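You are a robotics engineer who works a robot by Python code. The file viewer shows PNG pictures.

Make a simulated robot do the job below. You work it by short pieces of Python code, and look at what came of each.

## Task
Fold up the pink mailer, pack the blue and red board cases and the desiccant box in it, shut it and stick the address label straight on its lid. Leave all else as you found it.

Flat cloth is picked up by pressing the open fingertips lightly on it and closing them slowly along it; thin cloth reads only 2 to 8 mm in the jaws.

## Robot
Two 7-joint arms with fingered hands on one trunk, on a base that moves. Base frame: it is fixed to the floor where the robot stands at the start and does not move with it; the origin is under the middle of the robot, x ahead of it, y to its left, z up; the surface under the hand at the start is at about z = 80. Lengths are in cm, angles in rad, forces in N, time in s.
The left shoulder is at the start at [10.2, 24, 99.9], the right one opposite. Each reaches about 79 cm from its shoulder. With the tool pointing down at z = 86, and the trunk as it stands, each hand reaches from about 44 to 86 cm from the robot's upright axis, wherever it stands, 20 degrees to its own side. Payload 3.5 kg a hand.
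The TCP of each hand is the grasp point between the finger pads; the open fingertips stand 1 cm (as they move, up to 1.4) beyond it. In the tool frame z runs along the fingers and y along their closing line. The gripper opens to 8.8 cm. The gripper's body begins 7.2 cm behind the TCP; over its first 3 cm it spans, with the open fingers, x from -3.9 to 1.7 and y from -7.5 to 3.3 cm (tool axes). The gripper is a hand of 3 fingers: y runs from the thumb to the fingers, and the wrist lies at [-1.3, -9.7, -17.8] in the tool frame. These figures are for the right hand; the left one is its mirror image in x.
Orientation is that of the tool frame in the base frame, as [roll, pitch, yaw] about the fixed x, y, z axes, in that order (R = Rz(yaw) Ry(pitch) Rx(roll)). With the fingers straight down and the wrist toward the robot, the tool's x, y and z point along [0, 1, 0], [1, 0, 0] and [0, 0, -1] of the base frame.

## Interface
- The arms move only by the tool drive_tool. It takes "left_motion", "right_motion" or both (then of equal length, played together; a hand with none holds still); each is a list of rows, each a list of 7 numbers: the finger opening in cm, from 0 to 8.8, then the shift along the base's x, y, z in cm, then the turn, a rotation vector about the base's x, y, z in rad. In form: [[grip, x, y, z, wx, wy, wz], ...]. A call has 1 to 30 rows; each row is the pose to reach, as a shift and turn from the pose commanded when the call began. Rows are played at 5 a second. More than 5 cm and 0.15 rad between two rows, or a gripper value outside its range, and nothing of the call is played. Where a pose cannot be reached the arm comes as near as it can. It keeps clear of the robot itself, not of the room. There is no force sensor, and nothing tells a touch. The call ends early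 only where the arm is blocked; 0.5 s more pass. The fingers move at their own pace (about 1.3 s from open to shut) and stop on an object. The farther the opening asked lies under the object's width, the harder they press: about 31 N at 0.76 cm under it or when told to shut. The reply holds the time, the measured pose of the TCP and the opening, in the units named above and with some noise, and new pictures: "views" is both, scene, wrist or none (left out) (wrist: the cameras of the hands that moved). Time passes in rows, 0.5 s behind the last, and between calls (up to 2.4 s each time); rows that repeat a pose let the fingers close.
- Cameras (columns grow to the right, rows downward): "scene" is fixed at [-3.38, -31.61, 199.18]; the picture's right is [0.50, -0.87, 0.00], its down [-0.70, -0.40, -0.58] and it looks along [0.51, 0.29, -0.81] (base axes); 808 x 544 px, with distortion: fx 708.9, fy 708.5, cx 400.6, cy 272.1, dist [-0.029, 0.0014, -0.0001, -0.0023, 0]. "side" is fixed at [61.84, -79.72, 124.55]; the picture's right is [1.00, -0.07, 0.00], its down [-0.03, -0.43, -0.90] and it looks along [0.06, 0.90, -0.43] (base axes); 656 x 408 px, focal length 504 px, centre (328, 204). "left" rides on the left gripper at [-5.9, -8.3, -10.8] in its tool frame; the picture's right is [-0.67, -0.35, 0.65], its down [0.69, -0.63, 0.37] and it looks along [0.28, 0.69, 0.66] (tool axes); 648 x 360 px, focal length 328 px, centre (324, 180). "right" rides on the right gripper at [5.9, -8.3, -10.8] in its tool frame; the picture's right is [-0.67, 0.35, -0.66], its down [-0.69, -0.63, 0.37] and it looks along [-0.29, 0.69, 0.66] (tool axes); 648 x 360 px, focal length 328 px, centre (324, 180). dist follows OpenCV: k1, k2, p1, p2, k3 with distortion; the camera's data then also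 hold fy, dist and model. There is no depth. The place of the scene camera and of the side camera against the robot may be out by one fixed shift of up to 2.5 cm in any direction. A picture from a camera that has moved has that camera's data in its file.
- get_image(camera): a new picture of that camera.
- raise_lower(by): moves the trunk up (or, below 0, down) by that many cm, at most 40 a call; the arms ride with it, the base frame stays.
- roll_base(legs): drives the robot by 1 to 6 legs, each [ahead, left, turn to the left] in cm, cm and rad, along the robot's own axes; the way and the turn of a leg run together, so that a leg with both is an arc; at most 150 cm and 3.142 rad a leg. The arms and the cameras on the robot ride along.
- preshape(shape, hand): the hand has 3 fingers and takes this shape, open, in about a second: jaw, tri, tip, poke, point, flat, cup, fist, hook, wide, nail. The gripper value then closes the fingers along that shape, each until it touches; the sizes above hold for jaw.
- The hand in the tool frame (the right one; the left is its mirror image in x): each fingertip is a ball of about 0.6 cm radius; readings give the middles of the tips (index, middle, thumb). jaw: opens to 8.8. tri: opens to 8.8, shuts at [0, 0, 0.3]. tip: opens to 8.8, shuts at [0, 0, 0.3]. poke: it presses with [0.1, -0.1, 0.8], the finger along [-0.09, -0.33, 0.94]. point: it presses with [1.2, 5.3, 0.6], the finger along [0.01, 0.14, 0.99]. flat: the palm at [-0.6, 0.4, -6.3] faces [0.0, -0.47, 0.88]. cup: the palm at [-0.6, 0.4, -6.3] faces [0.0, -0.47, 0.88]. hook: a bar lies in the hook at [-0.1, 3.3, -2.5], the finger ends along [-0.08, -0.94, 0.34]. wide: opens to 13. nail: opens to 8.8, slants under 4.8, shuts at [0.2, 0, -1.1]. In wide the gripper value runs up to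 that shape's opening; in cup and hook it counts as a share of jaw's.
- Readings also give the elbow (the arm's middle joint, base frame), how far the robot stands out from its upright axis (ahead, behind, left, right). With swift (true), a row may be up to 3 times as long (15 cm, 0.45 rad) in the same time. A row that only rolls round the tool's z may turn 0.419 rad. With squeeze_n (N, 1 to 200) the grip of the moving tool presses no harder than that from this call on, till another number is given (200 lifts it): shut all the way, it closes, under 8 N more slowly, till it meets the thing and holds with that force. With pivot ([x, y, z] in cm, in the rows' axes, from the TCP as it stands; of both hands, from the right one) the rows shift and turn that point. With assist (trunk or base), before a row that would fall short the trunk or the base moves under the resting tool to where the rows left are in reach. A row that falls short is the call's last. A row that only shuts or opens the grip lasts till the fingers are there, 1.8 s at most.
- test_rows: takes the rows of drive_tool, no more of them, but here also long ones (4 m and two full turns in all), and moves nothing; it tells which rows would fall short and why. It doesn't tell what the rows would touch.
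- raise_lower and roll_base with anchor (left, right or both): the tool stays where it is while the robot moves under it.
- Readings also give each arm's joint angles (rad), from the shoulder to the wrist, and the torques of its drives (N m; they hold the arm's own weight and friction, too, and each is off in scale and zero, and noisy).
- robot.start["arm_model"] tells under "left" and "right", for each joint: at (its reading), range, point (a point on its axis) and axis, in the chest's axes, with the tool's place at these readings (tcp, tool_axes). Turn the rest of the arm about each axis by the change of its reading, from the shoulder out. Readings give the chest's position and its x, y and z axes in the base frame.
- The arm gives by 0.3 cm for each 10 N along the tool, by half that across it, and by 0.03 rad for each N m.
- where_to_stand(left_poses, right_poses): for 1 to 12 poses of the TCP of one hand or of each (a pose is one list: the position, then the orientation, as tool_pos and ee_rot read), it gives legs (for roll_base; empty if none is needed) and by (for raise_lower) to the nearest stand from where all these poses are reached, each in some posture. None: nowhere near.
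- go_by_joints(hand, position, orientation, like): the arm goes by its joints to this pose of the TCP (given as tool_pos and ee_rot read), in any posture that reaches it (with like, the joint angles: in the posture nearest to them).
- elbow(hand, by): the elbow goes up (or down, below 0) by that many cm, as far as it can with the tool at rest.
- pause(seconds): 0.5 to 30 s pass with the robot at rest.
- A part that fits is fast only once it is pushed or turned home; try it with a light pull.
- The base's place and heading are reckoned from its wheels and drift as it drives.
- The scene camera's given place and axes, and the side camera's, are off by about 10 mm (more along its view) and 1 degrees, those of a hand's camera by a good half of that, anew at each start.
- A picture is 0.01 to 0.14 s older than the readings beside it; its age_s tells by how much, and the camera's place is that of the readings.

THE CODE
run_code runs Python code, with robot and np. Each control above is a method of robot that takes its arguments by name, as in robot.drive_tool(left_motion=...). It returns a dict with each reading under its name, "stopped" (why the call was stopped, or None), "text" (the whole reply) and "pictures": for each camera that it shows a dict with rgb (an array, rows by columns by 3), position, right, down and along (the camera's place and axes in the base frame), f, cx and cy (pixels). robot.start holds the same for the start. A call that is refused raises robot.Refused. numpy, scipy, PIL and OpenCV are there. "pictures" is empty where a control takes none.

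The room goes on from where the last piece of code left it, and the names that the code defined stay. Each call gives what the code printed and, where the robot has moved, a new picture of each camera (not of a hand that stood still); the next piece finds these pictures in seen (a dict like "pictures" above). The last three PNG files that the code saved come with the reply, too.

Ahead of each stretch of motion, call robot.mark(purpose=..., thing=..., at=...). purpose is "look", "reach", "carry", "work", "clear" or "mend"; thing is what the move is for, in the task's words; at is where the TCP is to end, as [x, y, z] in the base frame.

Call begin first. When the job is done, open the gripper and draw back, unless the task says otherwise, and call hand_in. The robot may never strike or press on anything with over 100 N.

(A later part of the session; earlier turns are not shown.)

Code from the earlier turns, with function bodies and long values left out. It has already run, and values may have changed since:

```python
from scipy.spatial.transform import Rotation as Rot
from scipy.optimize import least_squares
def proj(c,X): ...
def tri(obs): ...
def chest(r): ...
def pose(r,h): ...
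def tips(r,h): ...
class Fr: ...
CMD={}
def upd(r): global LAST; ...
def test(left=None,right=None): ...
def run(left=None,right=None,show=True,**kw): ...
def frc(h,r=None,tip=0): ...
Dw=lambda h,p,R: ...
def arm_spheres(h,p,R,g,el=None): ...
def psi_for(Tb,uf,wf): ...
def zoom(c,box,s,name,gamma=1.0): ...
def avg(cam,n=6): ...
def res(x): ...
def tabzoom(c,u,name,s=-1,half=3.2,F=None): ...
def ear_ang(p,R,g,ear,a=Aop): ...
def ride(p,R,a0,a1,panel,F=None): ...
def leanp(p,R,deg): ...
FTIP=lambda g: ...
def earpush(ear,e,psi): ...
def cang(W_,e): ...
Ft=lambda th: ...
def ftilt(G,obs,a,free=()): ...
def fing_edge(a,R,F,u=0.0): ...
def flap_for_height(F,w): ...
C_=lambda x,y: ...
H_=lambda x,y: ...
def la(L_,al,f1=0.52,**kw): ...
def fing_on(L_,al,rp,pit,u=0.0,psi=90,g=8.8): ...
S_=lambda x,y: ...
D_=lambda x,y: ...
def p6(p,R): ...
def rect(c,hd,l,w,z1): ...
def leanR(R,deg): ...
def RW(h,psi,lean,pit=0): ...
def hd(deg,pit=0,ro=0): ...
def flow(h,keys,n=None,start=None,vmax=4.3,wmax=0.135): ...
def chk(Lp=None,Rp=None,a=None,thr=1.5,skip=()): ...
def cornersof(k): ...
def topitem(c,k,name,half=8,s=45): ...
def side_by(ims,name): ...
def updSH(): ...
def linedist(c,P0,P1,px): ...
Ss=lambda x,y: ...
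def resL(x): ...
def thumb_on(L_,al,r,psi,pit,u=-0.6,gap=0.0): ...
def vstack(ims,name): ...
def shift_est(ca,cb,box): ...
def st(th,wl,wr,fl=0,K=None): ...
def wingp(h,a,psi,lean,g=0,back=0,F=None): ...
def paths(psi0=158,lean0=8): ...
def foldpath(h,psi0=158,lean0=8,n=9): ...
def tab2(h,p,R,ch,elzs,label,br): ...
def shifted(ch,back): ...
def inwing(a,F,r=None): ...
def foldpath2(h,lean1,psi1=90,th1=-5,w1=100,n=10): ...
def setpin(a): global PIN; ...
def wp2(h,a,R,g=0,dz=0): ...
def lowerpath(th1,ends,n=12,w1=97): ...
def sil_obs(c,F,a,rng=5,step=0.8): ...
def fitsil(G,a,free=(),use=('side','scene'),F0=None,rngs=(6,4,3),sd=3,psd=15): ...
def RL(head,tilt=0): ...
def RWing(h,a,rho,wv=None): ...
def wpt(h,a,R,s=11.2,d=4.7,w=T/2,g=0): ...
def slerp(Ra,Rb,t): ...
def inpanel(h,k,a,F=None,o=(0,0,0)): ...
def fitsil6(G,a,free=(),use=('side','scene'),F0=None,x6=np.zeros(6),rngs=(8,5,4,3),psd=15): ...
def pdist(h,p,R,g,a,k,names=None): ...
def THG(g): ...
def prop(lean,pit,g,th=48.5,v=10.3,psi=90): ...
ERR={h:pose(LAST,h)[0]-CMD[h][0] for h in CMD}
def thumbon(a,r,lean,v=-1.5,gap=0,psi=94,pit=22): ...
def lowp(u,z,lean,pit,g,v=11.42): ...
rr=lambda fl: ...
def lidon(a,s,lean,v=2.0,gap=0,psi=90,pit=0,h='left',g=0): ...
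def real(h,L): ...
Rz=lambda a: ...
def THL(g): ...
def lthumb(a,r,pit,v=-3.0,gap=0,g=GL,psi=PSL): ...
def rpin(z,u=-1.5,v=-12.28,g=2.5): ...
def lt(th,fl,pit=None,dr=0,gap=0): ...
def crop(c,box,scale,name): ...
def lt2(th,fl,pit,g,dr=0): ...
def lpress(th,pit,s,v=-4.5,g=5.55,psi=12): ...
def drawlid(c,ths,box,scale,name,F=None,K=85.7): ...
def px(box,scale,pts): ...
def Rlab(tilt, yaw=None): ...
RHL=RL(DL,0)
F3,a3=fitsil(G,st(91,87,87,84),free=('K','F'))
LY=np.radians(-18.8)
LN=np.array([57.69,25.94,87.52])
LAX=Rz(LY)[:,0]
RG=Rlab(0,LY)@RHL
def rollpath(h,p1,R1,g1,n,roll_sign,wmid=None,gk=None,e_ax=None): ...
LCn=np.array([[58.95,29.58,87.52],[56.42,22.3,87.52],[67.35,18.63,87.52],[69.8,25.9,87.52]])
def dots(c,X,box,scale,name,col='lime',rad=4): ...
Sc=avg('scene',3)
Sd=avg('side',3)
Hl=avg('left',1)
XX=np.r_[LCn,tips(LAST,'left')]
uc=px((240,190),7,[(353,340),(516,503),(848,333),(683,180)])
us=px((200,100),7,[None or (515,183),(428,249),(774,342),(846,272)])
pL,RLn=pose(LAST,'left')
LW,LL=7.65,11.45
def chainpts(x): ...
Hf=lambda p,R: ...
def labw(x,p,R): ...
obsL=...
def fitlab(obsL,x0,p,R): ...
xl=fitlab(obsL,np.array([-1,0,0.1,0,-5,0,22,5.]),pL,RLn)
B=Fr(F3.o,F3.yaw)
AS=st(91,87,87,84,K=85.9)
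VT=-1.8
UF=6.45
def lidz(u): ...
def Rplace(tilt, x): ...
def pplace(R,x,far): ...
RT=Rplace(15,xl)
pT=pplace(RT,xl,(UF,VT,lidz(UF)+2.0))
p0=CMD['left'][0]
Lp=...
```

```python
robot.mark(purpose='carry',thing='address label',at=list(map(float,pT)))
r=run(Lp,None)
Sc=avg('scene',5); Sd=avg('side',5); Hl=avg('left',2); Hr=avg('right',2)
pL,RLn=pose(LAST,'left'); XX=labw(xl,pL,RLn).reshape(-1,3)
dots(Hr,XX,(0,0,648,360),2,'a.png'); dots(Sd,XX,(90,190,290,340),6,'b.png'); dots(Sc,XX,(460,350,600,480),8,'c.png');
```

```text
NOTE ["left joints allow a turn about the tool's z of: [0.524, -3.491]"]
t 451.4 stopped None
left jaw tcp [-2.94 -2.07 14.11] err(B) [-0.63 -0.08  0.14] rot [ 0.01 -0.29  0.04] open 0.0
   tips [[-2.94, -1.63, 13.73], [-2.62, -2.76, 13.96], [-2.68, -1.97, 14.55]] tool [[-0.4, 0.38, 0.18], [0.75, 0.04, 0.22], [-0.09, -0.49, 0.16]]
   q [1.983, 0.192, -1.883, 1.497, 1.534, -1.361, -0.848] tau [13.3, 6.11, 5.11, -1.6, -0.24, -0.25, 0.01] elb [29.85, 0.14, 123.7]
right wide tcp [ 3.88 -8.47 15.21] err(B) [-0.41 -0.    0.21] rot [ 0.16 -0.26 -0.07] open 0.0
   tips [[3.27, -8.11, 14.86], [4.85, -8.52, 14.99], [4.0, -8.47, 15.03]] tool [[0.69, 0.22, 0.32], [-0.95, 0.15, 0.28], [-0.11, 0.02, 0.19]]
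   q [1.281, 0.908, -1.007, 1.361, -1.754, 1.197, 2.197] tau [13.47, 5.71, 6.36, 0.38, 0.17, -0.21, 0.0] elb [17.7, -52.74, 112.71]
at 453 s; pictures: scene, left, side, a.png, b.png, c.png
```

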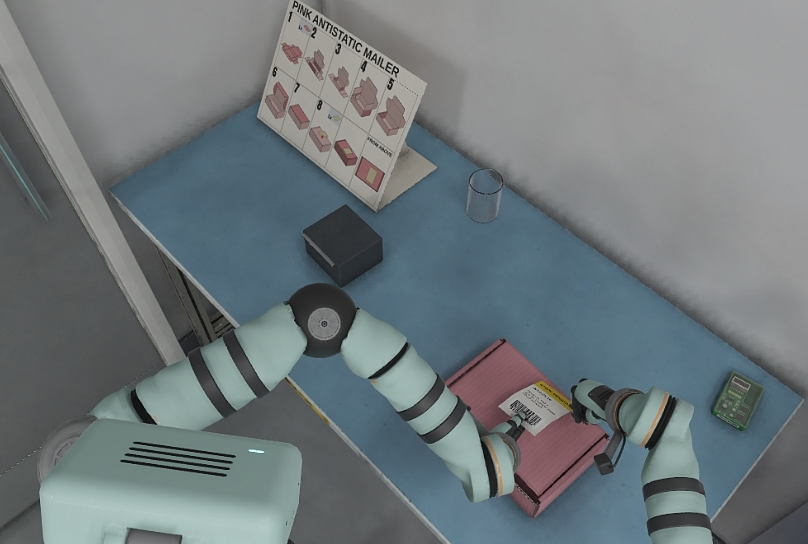

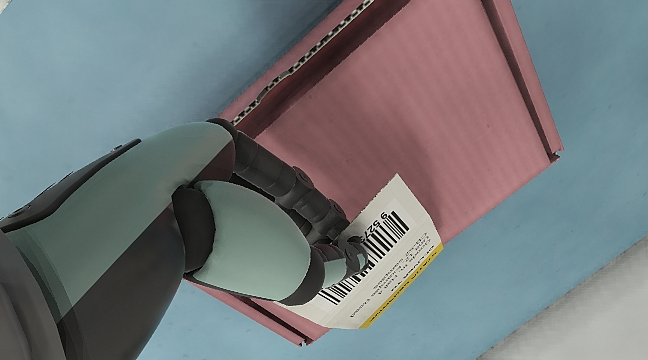

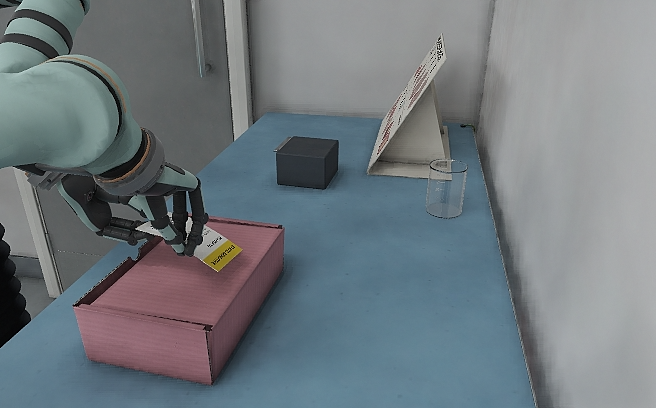

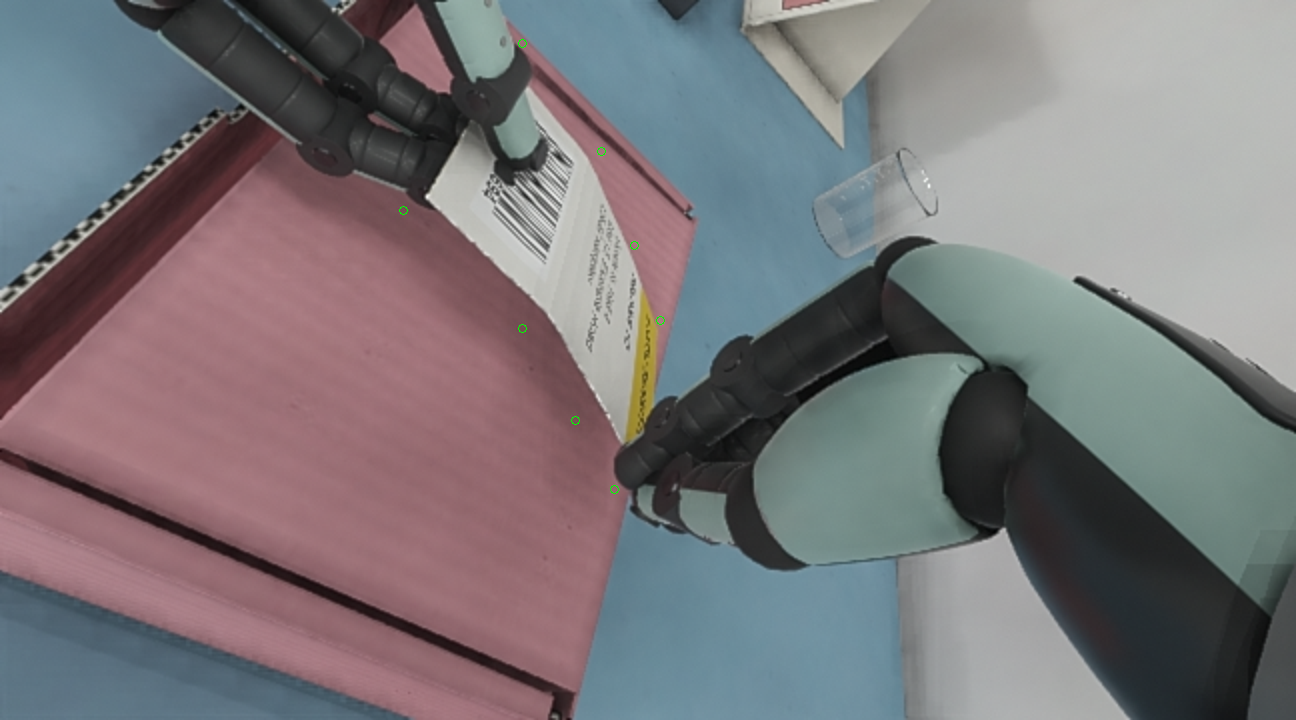

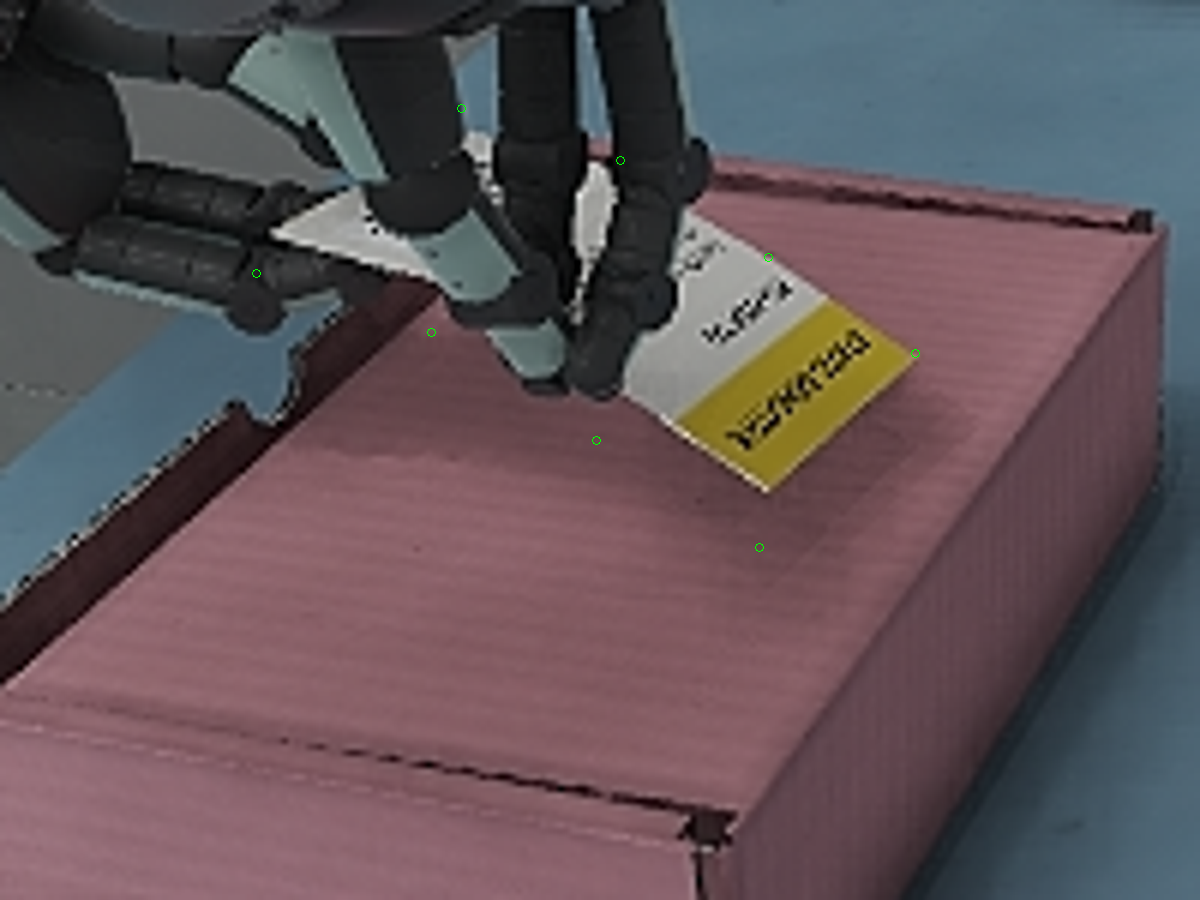

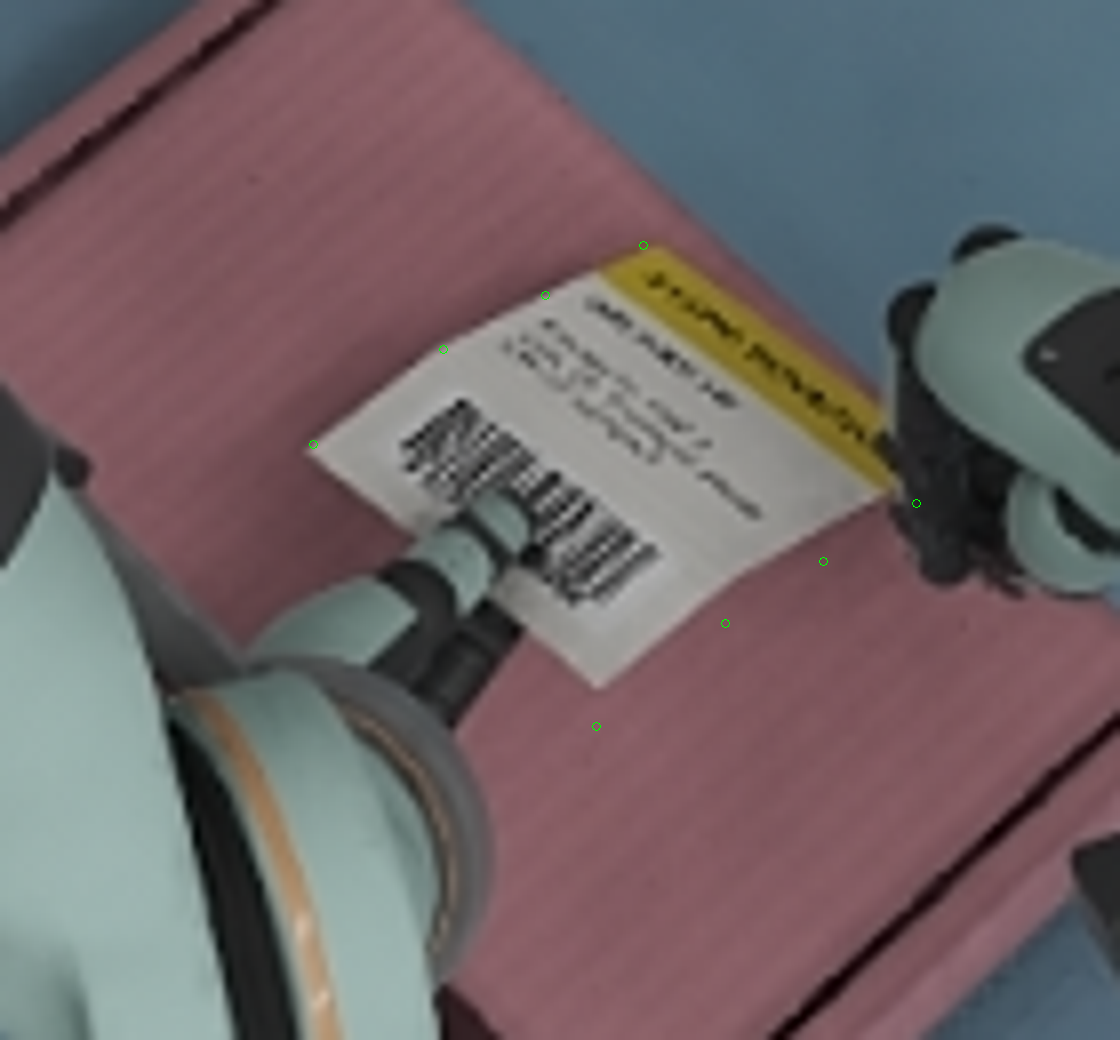

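```python
dots(Hl,XX,(250,140,500,360),4.5,'a.png'); 
def chainpts(x):
    o=x[:3]; R=Rot.from_euler('ZYX',x[3:6],degrees=True).as_matrix(); l1=x[7]; R2=R@Rot.from_euler('y',x[6],degrees=True).as_matrix()
    c=[np.array(o,float)]; c.append(c[0]+R[:,0]*l1); c.append(c[1]+R2[:,0]*(LL-l1)/2); c.append(c[1]+R2[:,0]*(LL-l1))
    return np.array([[k+R[:,1]*LW/2,k-R[:,1]*LW/2] for k in c])
P8=lambda *q:px((460,350),8,[q])[0]; P6=lambda *q:px((90,190),6,[q])[0]; P2=lambda *q:px((0,0),2,[q])[0]
obsL=[(Sc,(0,0),P8(304,453)),(Sc,(0,1),P8(599,691)),(Sc,(1,0),P8(447,345)),(Sc,(1,1),P8(735,580)),(Sc,(3,0),P8(655,243)),
      (Sd,(0,1),P6(268,234)),(Sd,(3,1),P6(769,493)),(Sd,(3,0),P6(917,356)),
      (Hr,(0,1),P2(425,198)),(Hr,(1,1),P2(548,315)),(Hr,(1,0),P2(594,172)),(Hl,(0,0),(397,173.5)),(Hl,(3,0),(444,249))]
xl=fitlab(obsL,np.array([-1,0,0.1,0,-3,-10,19,4.]),pL,RLn); print(B.l(labw(xl,pL,RLn).reshape(-1,3)).round(2))
XX=labw(xl,pL,RLn).reshape(-1,3)
dots(Hl,XX,(250,140,500,360),4.5,'a.png'); dots(Hr,XX,(150,0,400,260),4,'b.png');
```

```text
x [ -1.01   0.33   0.09  -0.35  -5.59 -11.82  18.16   4.09] rms 0.90
[-0.4  0.1 -0.3  1.1 -1.1  0.4  0.8  0.   0.5  0.6 -1.1  0.2  0.6  0.3  0.6  0.2  1.3 -1.4  2.4  0.3  0.9 -1.9  1.   0.   0.6 -0.1]
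[[-4.01  2.02 13.81]
 [-3.78 -5.52 15.12]
 [ 0.03  2.03 13.16]
 [ 0.26 -5.51 14.47]
 [ 3.3   1.83 11.49]
 [ 3.53 -5.7  12.8 ]
 [ 6.58  1.64  9.82]
 [ 6.8  -5.89 11.13]]
at 453 s; pictures: a.png, b.png
```

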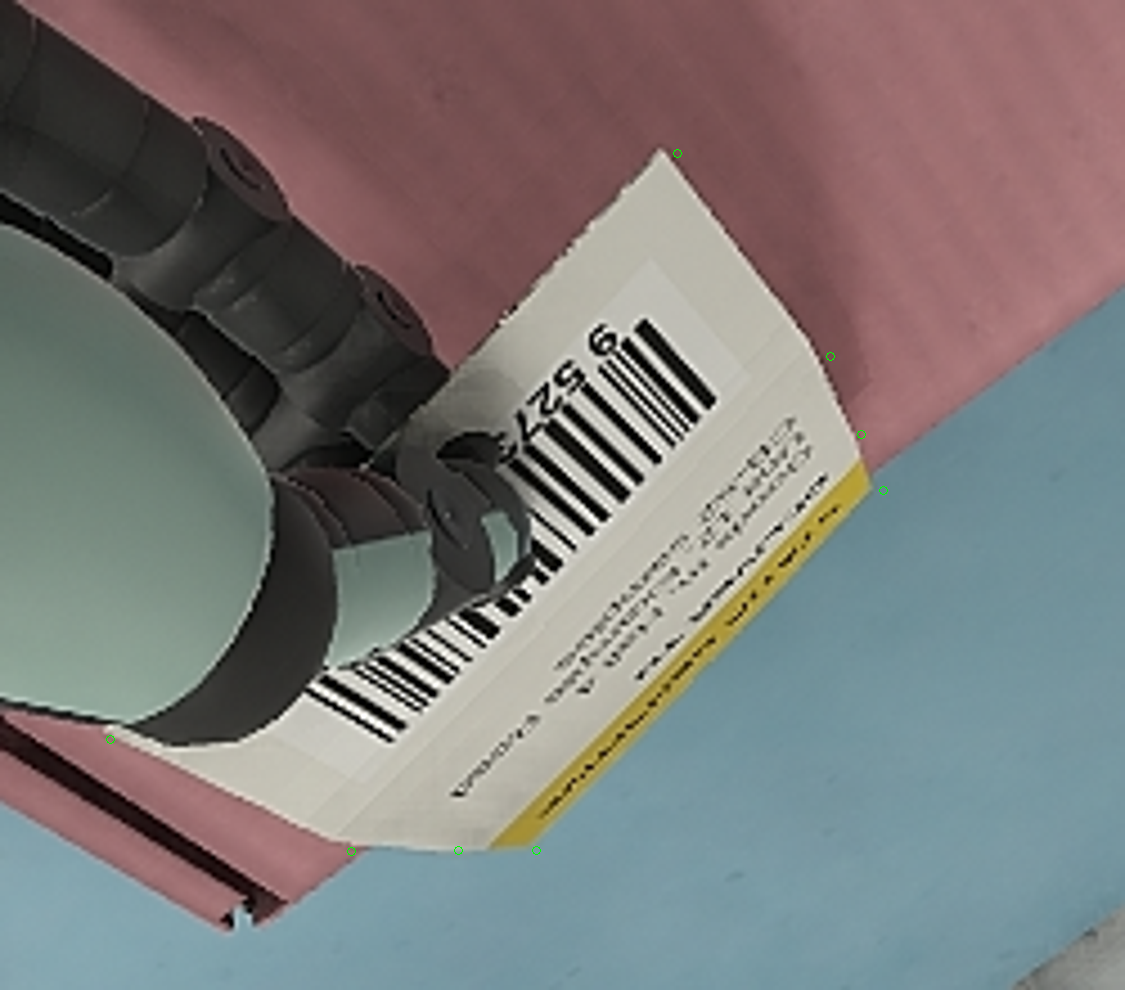

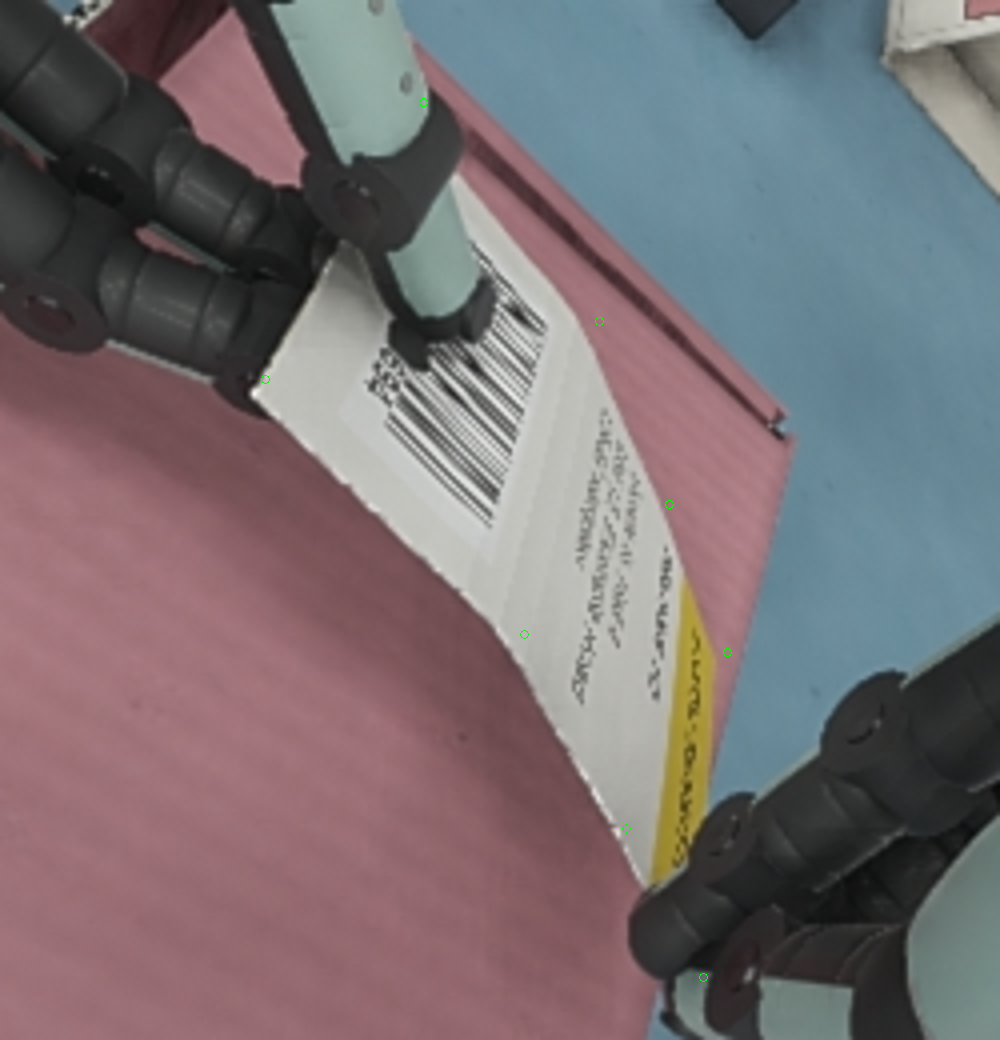

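```python
Hl2=avg('left',2)
def labcorner(c):
    im=np.asarray(c['rgb']).astype(float)[150:200,370:420]; m=(im[...,1]>130)&(im[...,0]-im[...,1]<25); ys,xs=np.nonzero(m); return m.sum(), xs.mean().round(2), ys.mean().round(2)
print(labcorner(Hl),labcorner(Hl2))
def lay(x,beta,gam,lift=0,uf=UF,v=VT):
    Rn=Rot.from_euler('ZYX',x[3:6],degrees=True).as_matrix(); R=Rlab(gam)@Rn.T@RHL; lb=LL-x[7]
    hinge=B.w((uf-lb*np.cos(np.radians(beta)),v,lidz(uf)+0.04+lift+lb*np.sin(np.radians(beta))))
    return hinge-labw(x,np.zeros(3),R)[1].mean(0),R
for be,ga in [(27,9),(20,14),(13,20),(7,26),(3,30),(0,32),(0,36)]:
    p,R=lay(xl,be,ga); s=''
    for psi,lean in ((78,3),(88,0),(95,0)):
        Rr=RW('right',psi,lean,0); pr=B.w((3.6,VT,8.4))-Rr[:,2]*0.3
        N1,X1,r1=arm_spheres('right',pr,Rr,0); N2,X2,r2=arm_spheres('left',p,R,0); D=np.linalg.norm(X1[:,None]-X2[None],axis=2)-r1[:,None]-r2[None]; i,j=np.unravel_index(D.argmin(),D.shape)
        s+=' | %d: %.1f %s-%s Dw%.0f'%(psi,D.min(),N1[i],N2[j],Dw('right',pr,Rr))
    print(be,ga,B.l(p).round(2),'Dw',Dw('left',p,R),'lid %.2f %s'%pdist('left',p,R,0,AS,'lid'),'open %.2f'%pdist('left',p,R,1.2,AS,'lid')[0],s)
tab2('left',p,R,chest(LAST),(116,120,124),'end',-1)
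```

```text
(np.int64(614), np.float64(25.2), np.float64(40.58)) (np.int64(548), np.float64(25.8), np.float64(41.2))
27 9 [-3.21 -2.08 11.39] Dw 49.1 lid 0.91 mi2 open 0.60  | 78: 3.2 cam-flange Dw52 | 88: 4.9 th1-thtip Dw54 | 95: 5.0 ix2-thtip Dw56
20 14 [-3.53 -2.08 10.84] Dw 49.5 lid 0.63 mi2 open 0.35  | 78: 2.9 cam-flange Dw52 | 88: 5.2 th1-thtip Dw54 | 95: 5.1 ix1-thtip Dw56
13 20 [-3.72 -2.08 10.29] Dw 50.3 lid 0.44 mi2 open 0.21  | 78: 2.2 cam-flange Dw52 | 88: 4.6 cam-flange Dw54 | 95: 5.1 ix1-thtip Dw56
7 26 [-3.75 -2.08  9.84] Dw 51.4 lid 0.38 mi2 open 0.23  | 78: 1.4 cam-flange Dw52 | 88: 3.7 cam-flange Dw54 | 95: 5.0 cam-flange Dw56
3 30 [-3.71 -2.08  9.53] Dw 52.3 lid 0.32 mi2 open 0.03  | 78: 0.7 cam-flange Dw52 | 88: 3.1 cam-flange Dw54 | 95: 4.4 cam-flange Dw56
0 32 [-3.67 -2.08  9.24] Dw 52.8 lid 0.16 mi2 open -0.24  | 78: 0.4 cam-flange Dw52 | 88: 2.7 cam-flange Dw54 | 95: 4.0 cam-flange Dw56
0 36 [-3.56 -2.08  9.43] Dw 53.8 lid 0.40 mitip open -0.02  | 78: -0.4 cam-flange Dw52 | 88: 1.9 cam-flange Dw54 | 95: 3.2 cam-flange Dw56
end | 116 [1.93 -1.71 -1.42] | 120 [2.13 -1.46 -1.52] | 124 [2.56 -1.13 -1.77]
at 455 s; pictures: none, as the robot has not moved
```

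```python
ERR['left']=B.R@np.array([-0.6,-0.05,0.15])
xl2=xl.copy(); xl2[5]-=0.8
p,R=lay(xl2,28.5,10.3,lift=0.8)
Lp=flow('left',[(p-ERR['left'],R,0)],n=4)
chk(real('left',Lp),None,AS,thr=2); print([B.l(labw(xl2,p_+ERR['left'],R_)[3]).round(2).tolist() for p_,R_,g in Lp])
robot.mark(purpose='carry',thing='address label',at=list(map(float,p)))
r=run(Lp,None)
Sc=avg('scene',4); Sd=avg('side',4); Hl=avg('left',1); Hr=avg('right',1)
pL,RLn=pose(LAST,'left'); XX=labw(xl2,pL,RLn).reshape(-1,3); print(B.l(XX).round(2))
dots(Hr,XX,(130,20,380,280),4,'a.png'); dots(Sd,XX,(90,190,290,340),6,'b.png'); dots(Sc,XX,(460,350,600,480),8,'c.png');
```

```text
0 L [-3.  -2.  13.8] Dw48 [] 
1 L [-3.  -2.1 13.2] Dw48 [] 
2 L [-3.1 -2.1 12.7] Dw49 [] 
3 L [-3.1 -2.1 12.4] Dw49 [] 
[[[6.55, 1.71, 9.51], [6.75, -5.85, 10.65]], [[6.51, 1.84, 9.15], [6.63, -5.78, 9.83]], [[6.47, 1.97, 8.79], [6.51, -5.68, 9.02]], [[6.45, 2.02, 8.62], [6.45, -5.63, 8.62]]]
NOTE ["left joints allow a turn about the tool's z of: [0.349, -3.665]"]
t 455.9 stopped None
left jaw tcp [-3.12 -2.1  12.54] err(B) [-0.61 -0.07  0.26] rot [-0.16 -0.23  0.25] open 0.0
   tips [[-3.11, -1.6, 12.25], [-2.75, -2.86, 12.07], [-2.81, -2.1, 12.98]] tool [[-0.4, 0.38, 0.18], [0.9, 0.18, 0.31], [-0.07, -0.5, 0.2]]
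   q [1.969, 0.077, -1.951, 1.386, 1.613, -1.443, -0.941] tau [13.13, 6.22, 4.96, -1.77, -0.15, -0.32, -0.04] elb [28.87, -2.53, 122.31]
right wide tcp [ 3.82 -8.45 15.2 ] err(B) [-0.47  0.02  0.2 ] rot [ 0.14 -0.37  0.05] open 0.0
   tips [[3.21, -8.09, 14.85], [4.79, -8.5, 14.98], [3.94, -8.45, 15.02]] tool [[0.69, 0.22, 0.32], [-0.95, 0.15, 0.28], [-0.11, 0.02, 0.19]]
   q [1.274, 0.901, -1.011, 1.353, -1.754, 1.192, 2.19] tau [14.41, 6.1, 6.48, 0.27, 0.15, -0.11, 0.02] elb [17.77, -52.61, 112.67]
[[-4.08  2.   12.95]
 [-4.04 -5.65 12.98]
 [-0.05  2.02 12.24]
 [-0.02 -5.63 12.26]
 [ 3.19  2.03 10.5 ]
 [ 3.23 -5.62 10.52]
 [ 6.44  2.04  8.76]
 [ 6.47 -5.61  8.78]]
at 457 s; pictures: scene, left, side, a.png, b.png, c.png
```

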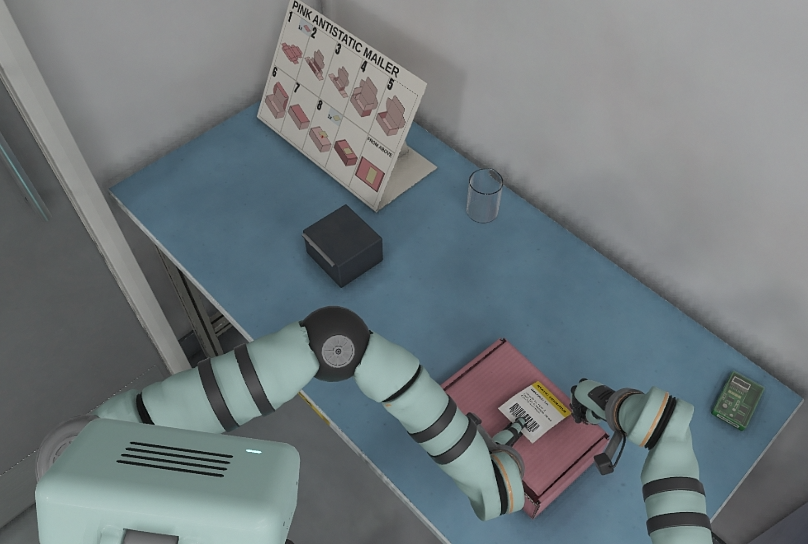

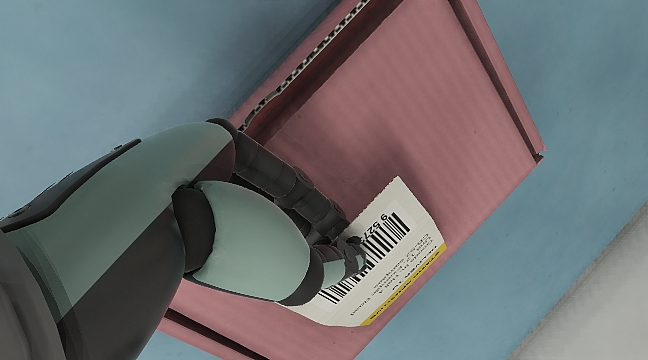

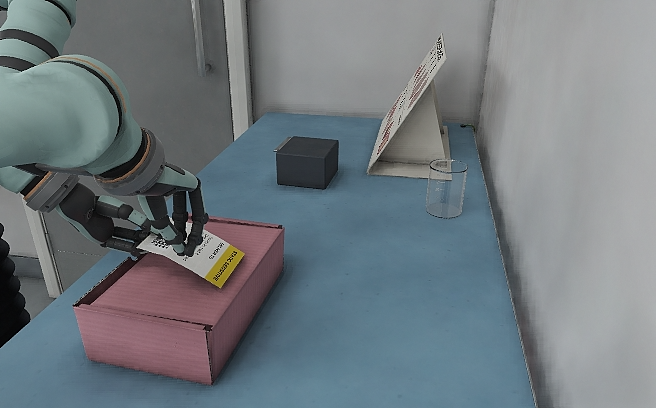

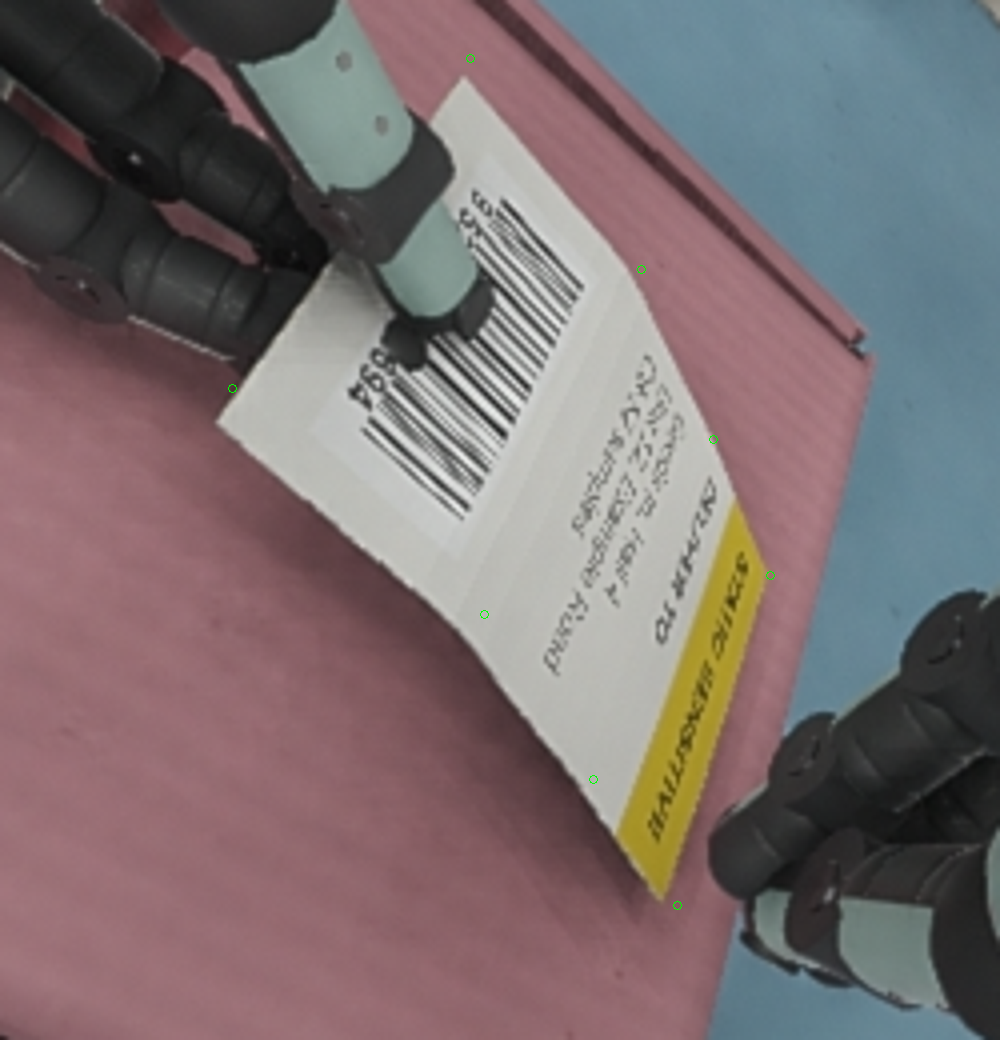

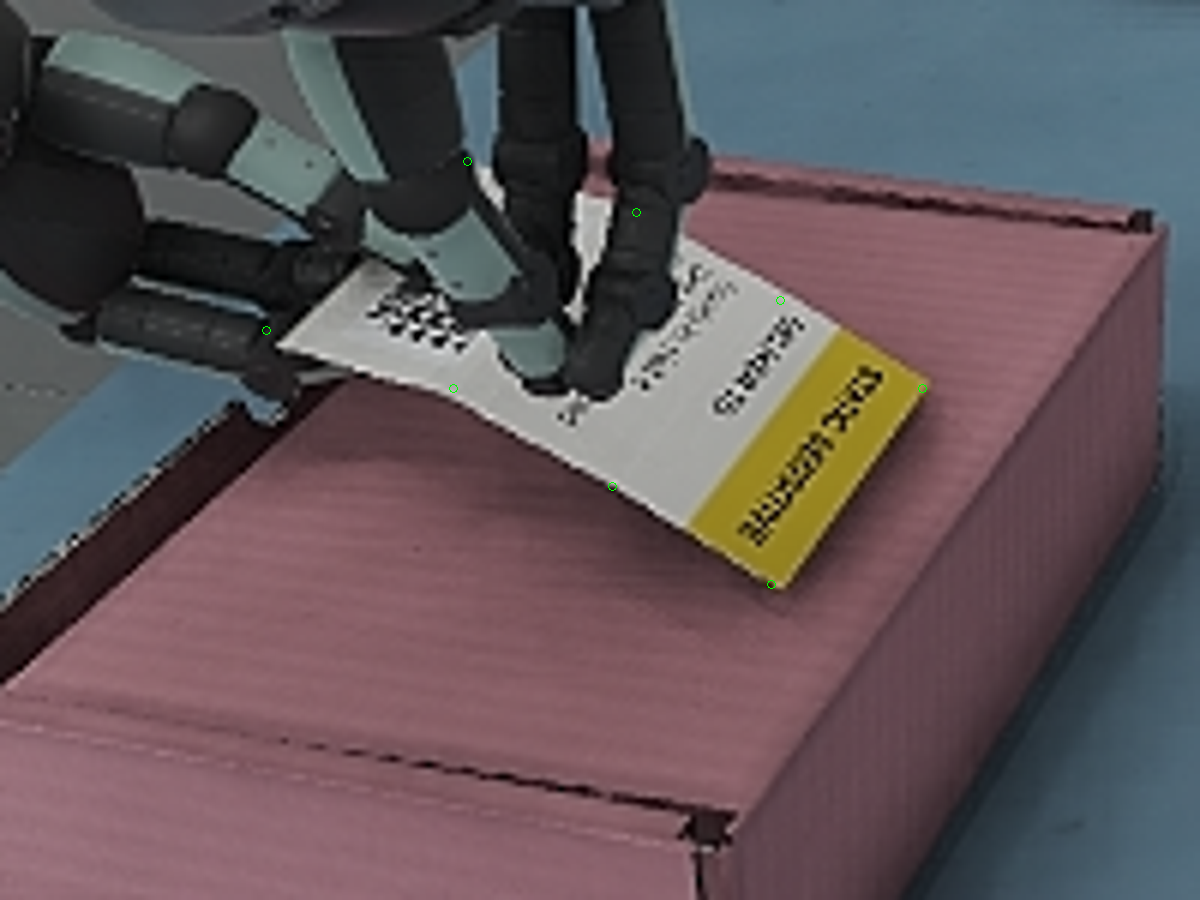

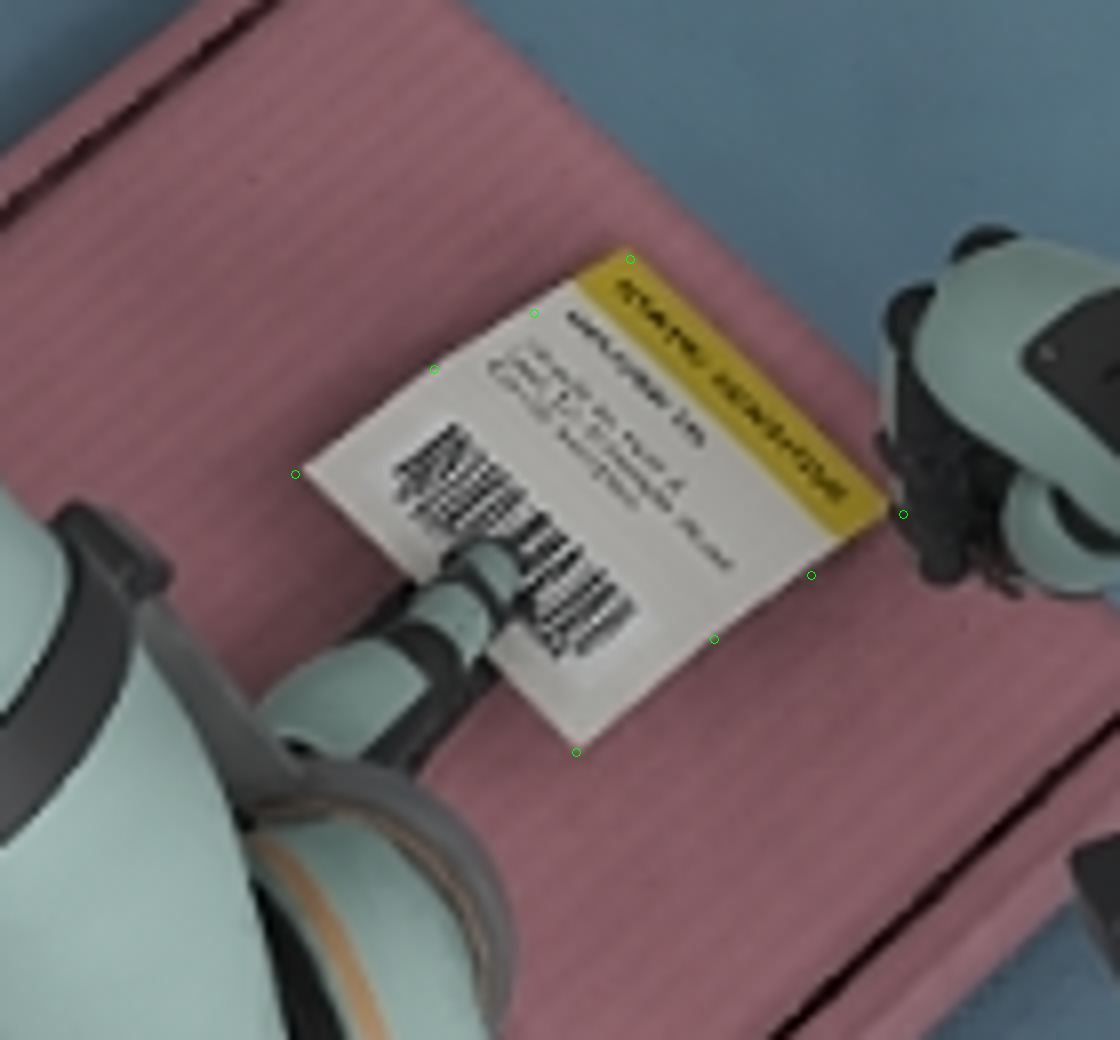

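```python
P4=lambda *q:px((130,20),4,[q])[0]
obsL=[(Sc,(0,0),P8(300,468)),(Sc,(0,1),P8(580,752)),(Sc,(3,0),P8(626,243)),(Sc,(3,1),P8(895,508)),
      (Sd,(0,1),P6(277,347)),(Sd,(3,1),P6(780,591)),(Sd,(3,0),P6(928,383)),
      (Hr,(0,1),P4(216,423)),(Hr,(0,0),P4(465,76)),(Hr,(3,0),P4(767,570)),(Hr,(3,1),P4(663,902)),(Hr,(1,1),P4(460,628)),(Hr,(1,0),P4(622,260)),(Hl,(0,0),(398,176)),(Hl,(3,0),(447,249))]
LL=11.3; LW=7.6
xl=fitlab(obsL,xl2,pL,RLn); W=B.l(labw(xl,pL,RLn).reshape(-1,3)); print(W.round(2))
print('yaw',np.degrees(np.arctan2(*(W[6:].mean(0)-W[:2].mean(0))[[1,0]])).round(2),np.degrees(np.arctan2(W[7,0]-W[6,0],W[6,1]-W[7,1])).round(2),'roll',np.degrees(np.arcsin((W[6,2]-W[7,2])/LW)).round(2))
```

```text
x [ -0.81   0.28  -0.05  -0.11  -3.19 -10.02  13.94   3.81] rms 0.72
[ 0.6  1.1 -0.1  0.7  0.2  2.1 -0.1  0.5 -0.   0.2  0.7 -0.1  0.2 -0.1  1.3 -0.9  0.9 -0.7  0.8 -0.   0.8 -0.3 -0.2 -0.8  0.7  0.5  0.6 -0.7  0.2 -0.8]
[[-3.94  1.95 12.94]
 [-3.88 -5.64 12.61]
 [-0.22  2.02 12.13]
 [-0.16 -5.57 11.79]
 [ 3.14  2.12 10.47]
 [ 3.19 -5.47 10.13]
 [ 6.49  2.22  8.81]
 [ 6.55 -5.38  8.47]]
yaw 1.45 0.44 roll 2.55
at 457 s; pictures: none, as the robot has not moved
```

```python
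ERR['left']=B.R@np.array([-0.6,-0.05,0.22]); ERR['right']=B.R@np.array([-0.42,0.05,0.22])
xl3=xl.copy(); xl3[5]-=0.3
sch=[(26.3,12.4,0.4),(26,12.4,0.0),(21.5,15.5,0),(16.5,19.5,0),(11.5,24,0),(7,28.5,0),(4,31.5,0),(2.5,33,0)]
Lp=[(lambda q:(q[0]-ERR['left'],q[1],0))(lay(xl3,b_,g_,lift=l_)) for b_,g_,l_ in sch]
RPN=RW('right',88,0,0); UP=3.8
def rdab(u,z,g=0,v=VT,R=None):
    R=RPN if R is None else R; return (B.w((u,v,z))-R@np.array([-0.13,0,0.28])-ERR['right'],R,g)
Rp=flow('right',[rdab(UP,14,0,-5),rdab(UP,10.6)],n=len(Lp))
chk(real('left',Lp),real('right',Rp),AS,thr=3.0); test(Lp,Rp);
```

```text
0 L [-3.2 -2.1 12.1] Dw49 ['F:mi2 1.92', 'lid:mi2 1.73', 'flap:mi2 1.87']  R [ 3.8 -7.9 15.2] Dw50 []
1 L [-3.2 -2.1 11.7] Dw49 ['F:mi2 1.51', 'lid:mi2 1.29', 'flap:mi2 1.45']  R [ 3.8 -7.1 15. ] Dw51 []
2 L [-3.4 -2.1 11.3] Dw49 ['F:mi2 1.27', 'lid:mi2 1.09', 'flap:mi2 1.16']  R [ 3.7 -6.2 14.8] Dw52 []
3 L [-3.6 -2.1 10.9] Dw50 ['F:mi2 1.10', 'lid:mi2 0.90', 'flap:mi2 0.92']  R [ 3.7 -5.3 14.4] Dw53 []
4 L [-3.6 -2.1 10.5] Dw50 ['F:mi2 1.02', 'lid:mi2 0.76', 'flap:mi2 0.76']  R [ 3.7 -4.4 13.9] Dw53 []
5 L [-3.6 -2.1 10.1] Dw51 ['F:mi2 1.02', 'lid:mi2 0.67', 'flap:mi2 0.67']  R [ 3.7 -3.4 12.9] Dw54 []
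6 L [-3.6 -2.1  9.9] Dw52 ['F:mi2 0.97', 'lid:mi2 0.60', 'flap:mi2 0.60']  R [ 3.7 -2.3 11.6] Dw54 ['lid:thtip 2.92']
7 L [-3.6 -2.1  9.7] Dw52 ['F:mi2 0.96', 'lid:mi2 0.57', 'flap:mi2 0.57']  R [ 3.7 -1.8 10.9] Dw54 ['lid:thtip 2.21']
every row is in reach
left fingertips at the last pose, as now bent (base frame): [[44.5, -24.0, 89.5], [44.4, -25.4, 89.3], [44.9, -24.7, 90.1]]
right fingertips at the last pose, as now bent (base frame): [[50.8, -26.2, 90.8], [52.3, -26.7, 90.8], [51.4, -26.6, 90.9]]
at 459 s; pictures: scene, side
```

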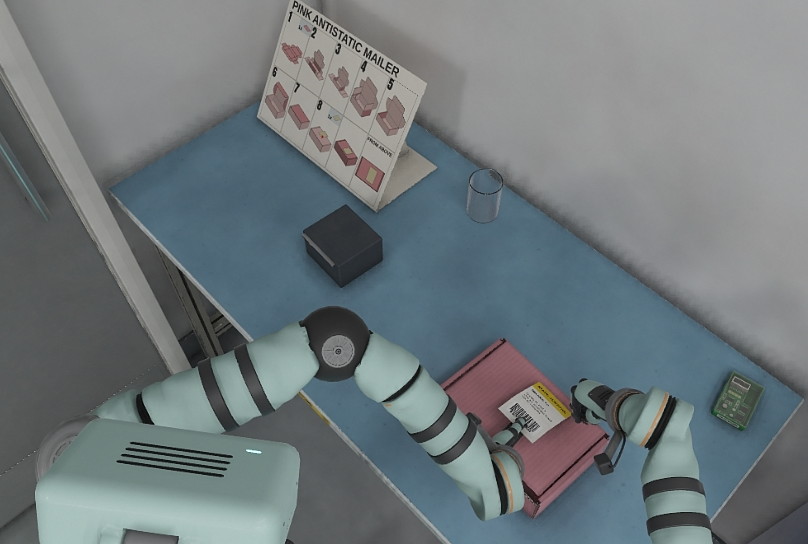

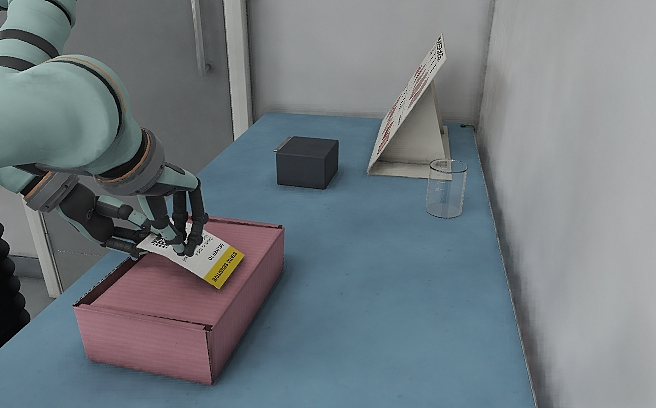

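```python
def hgap(l,r_):
    N1,X1,r1=arm_spheres('right',*r_); N2,X2,r2=arm_spheres('left',*l); D=np.linalg.norm(X1[:,None]-X2[None],axis=2)-r1[:,None]-r2[None]; return round(float(D.min()),1)
gaps=[hgap(l,r_) for l,r_ in zip(real('left',Lp),real('right',Rp))]; print(gaps)
assert min(gaps)>2
robot.mark(purpose='carry',thing='address label',at=list(map(float,Lp[-1][0])))
r=run(Lp,Rp)
Sc=avg('scene',4); Sd=avg('side',4); Hl=avg('left',1); Hr=avg('right',1)
XX=np.array([B.w((u,v,lidz(u))) for u in (UF,UF-7.5) for v in (VT+3.8,VT-3.8)])
dots(Hr,XX,(130,60,480,360),3,'a.png'); dots(Sd,XX,(90,190,290,340),6,'b.png'); dots(Sc,XX,(460,350,600,480),8,'c.png');
```

```text
[7.1, 6.7, 6.3, 6.1, 5.8, 5.2, 3.9, 3.2]
NOTE ["left joints allow a turn about the tool's z of: [0.698, -3.491]", "right joints allow a turn about the tool's z of: [0.349, -0.524]"]
t 461.0 stopped None
left jaw tcp [-3.54 -2.03  9.67] err(B) [-0.57 -0.01  0.16] rot [ 0.06 -0.3   0.08] open 0.0
   tips [[-3.63, -1.54, 9.37], [-3.35, -2.88, 9.07], [-3.09, -2.02, 9.98]] tool [[-0.4, 0.38, 0.18], [0.98, 0.22, 0.33], [-0.07, -0.5, 0.2]]
   q [1.857, 0.096, -1.812, 1.18, 1.922, -1.487, -1.354] tau [13.49, 4.83, 5.06, -1.77, -0.27, -0.09, -0.01] elb [29.59, -1.91, 119.68]
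right wide tcp [ 3.84 -1.72 11.  ] err(B) [-0.25  0.12  0.34] rot [-0.05 -0.34  0.03] open 0.0
   tips [[3.16, -1.48, 10.68], [4.79, -1.6, 10.73], [3.95, -1.71, 10.81]] tool [[0.69, 0.22, 0.32], [-0.95, 0.15, 0.28], [-0.11, 0.02, 0.19]]
   q [1.332, 0.642, -1.07, 1.047, -1.686, 1.258, 1.923] tau [14.47, 5.21, 5.92, 0.9, 0.26, -0.16, 0.02] elb [21.94, -45.95, 110.91]
at 462 s; pictures: scene, right, left, side, a.png, b.png, c.png
```

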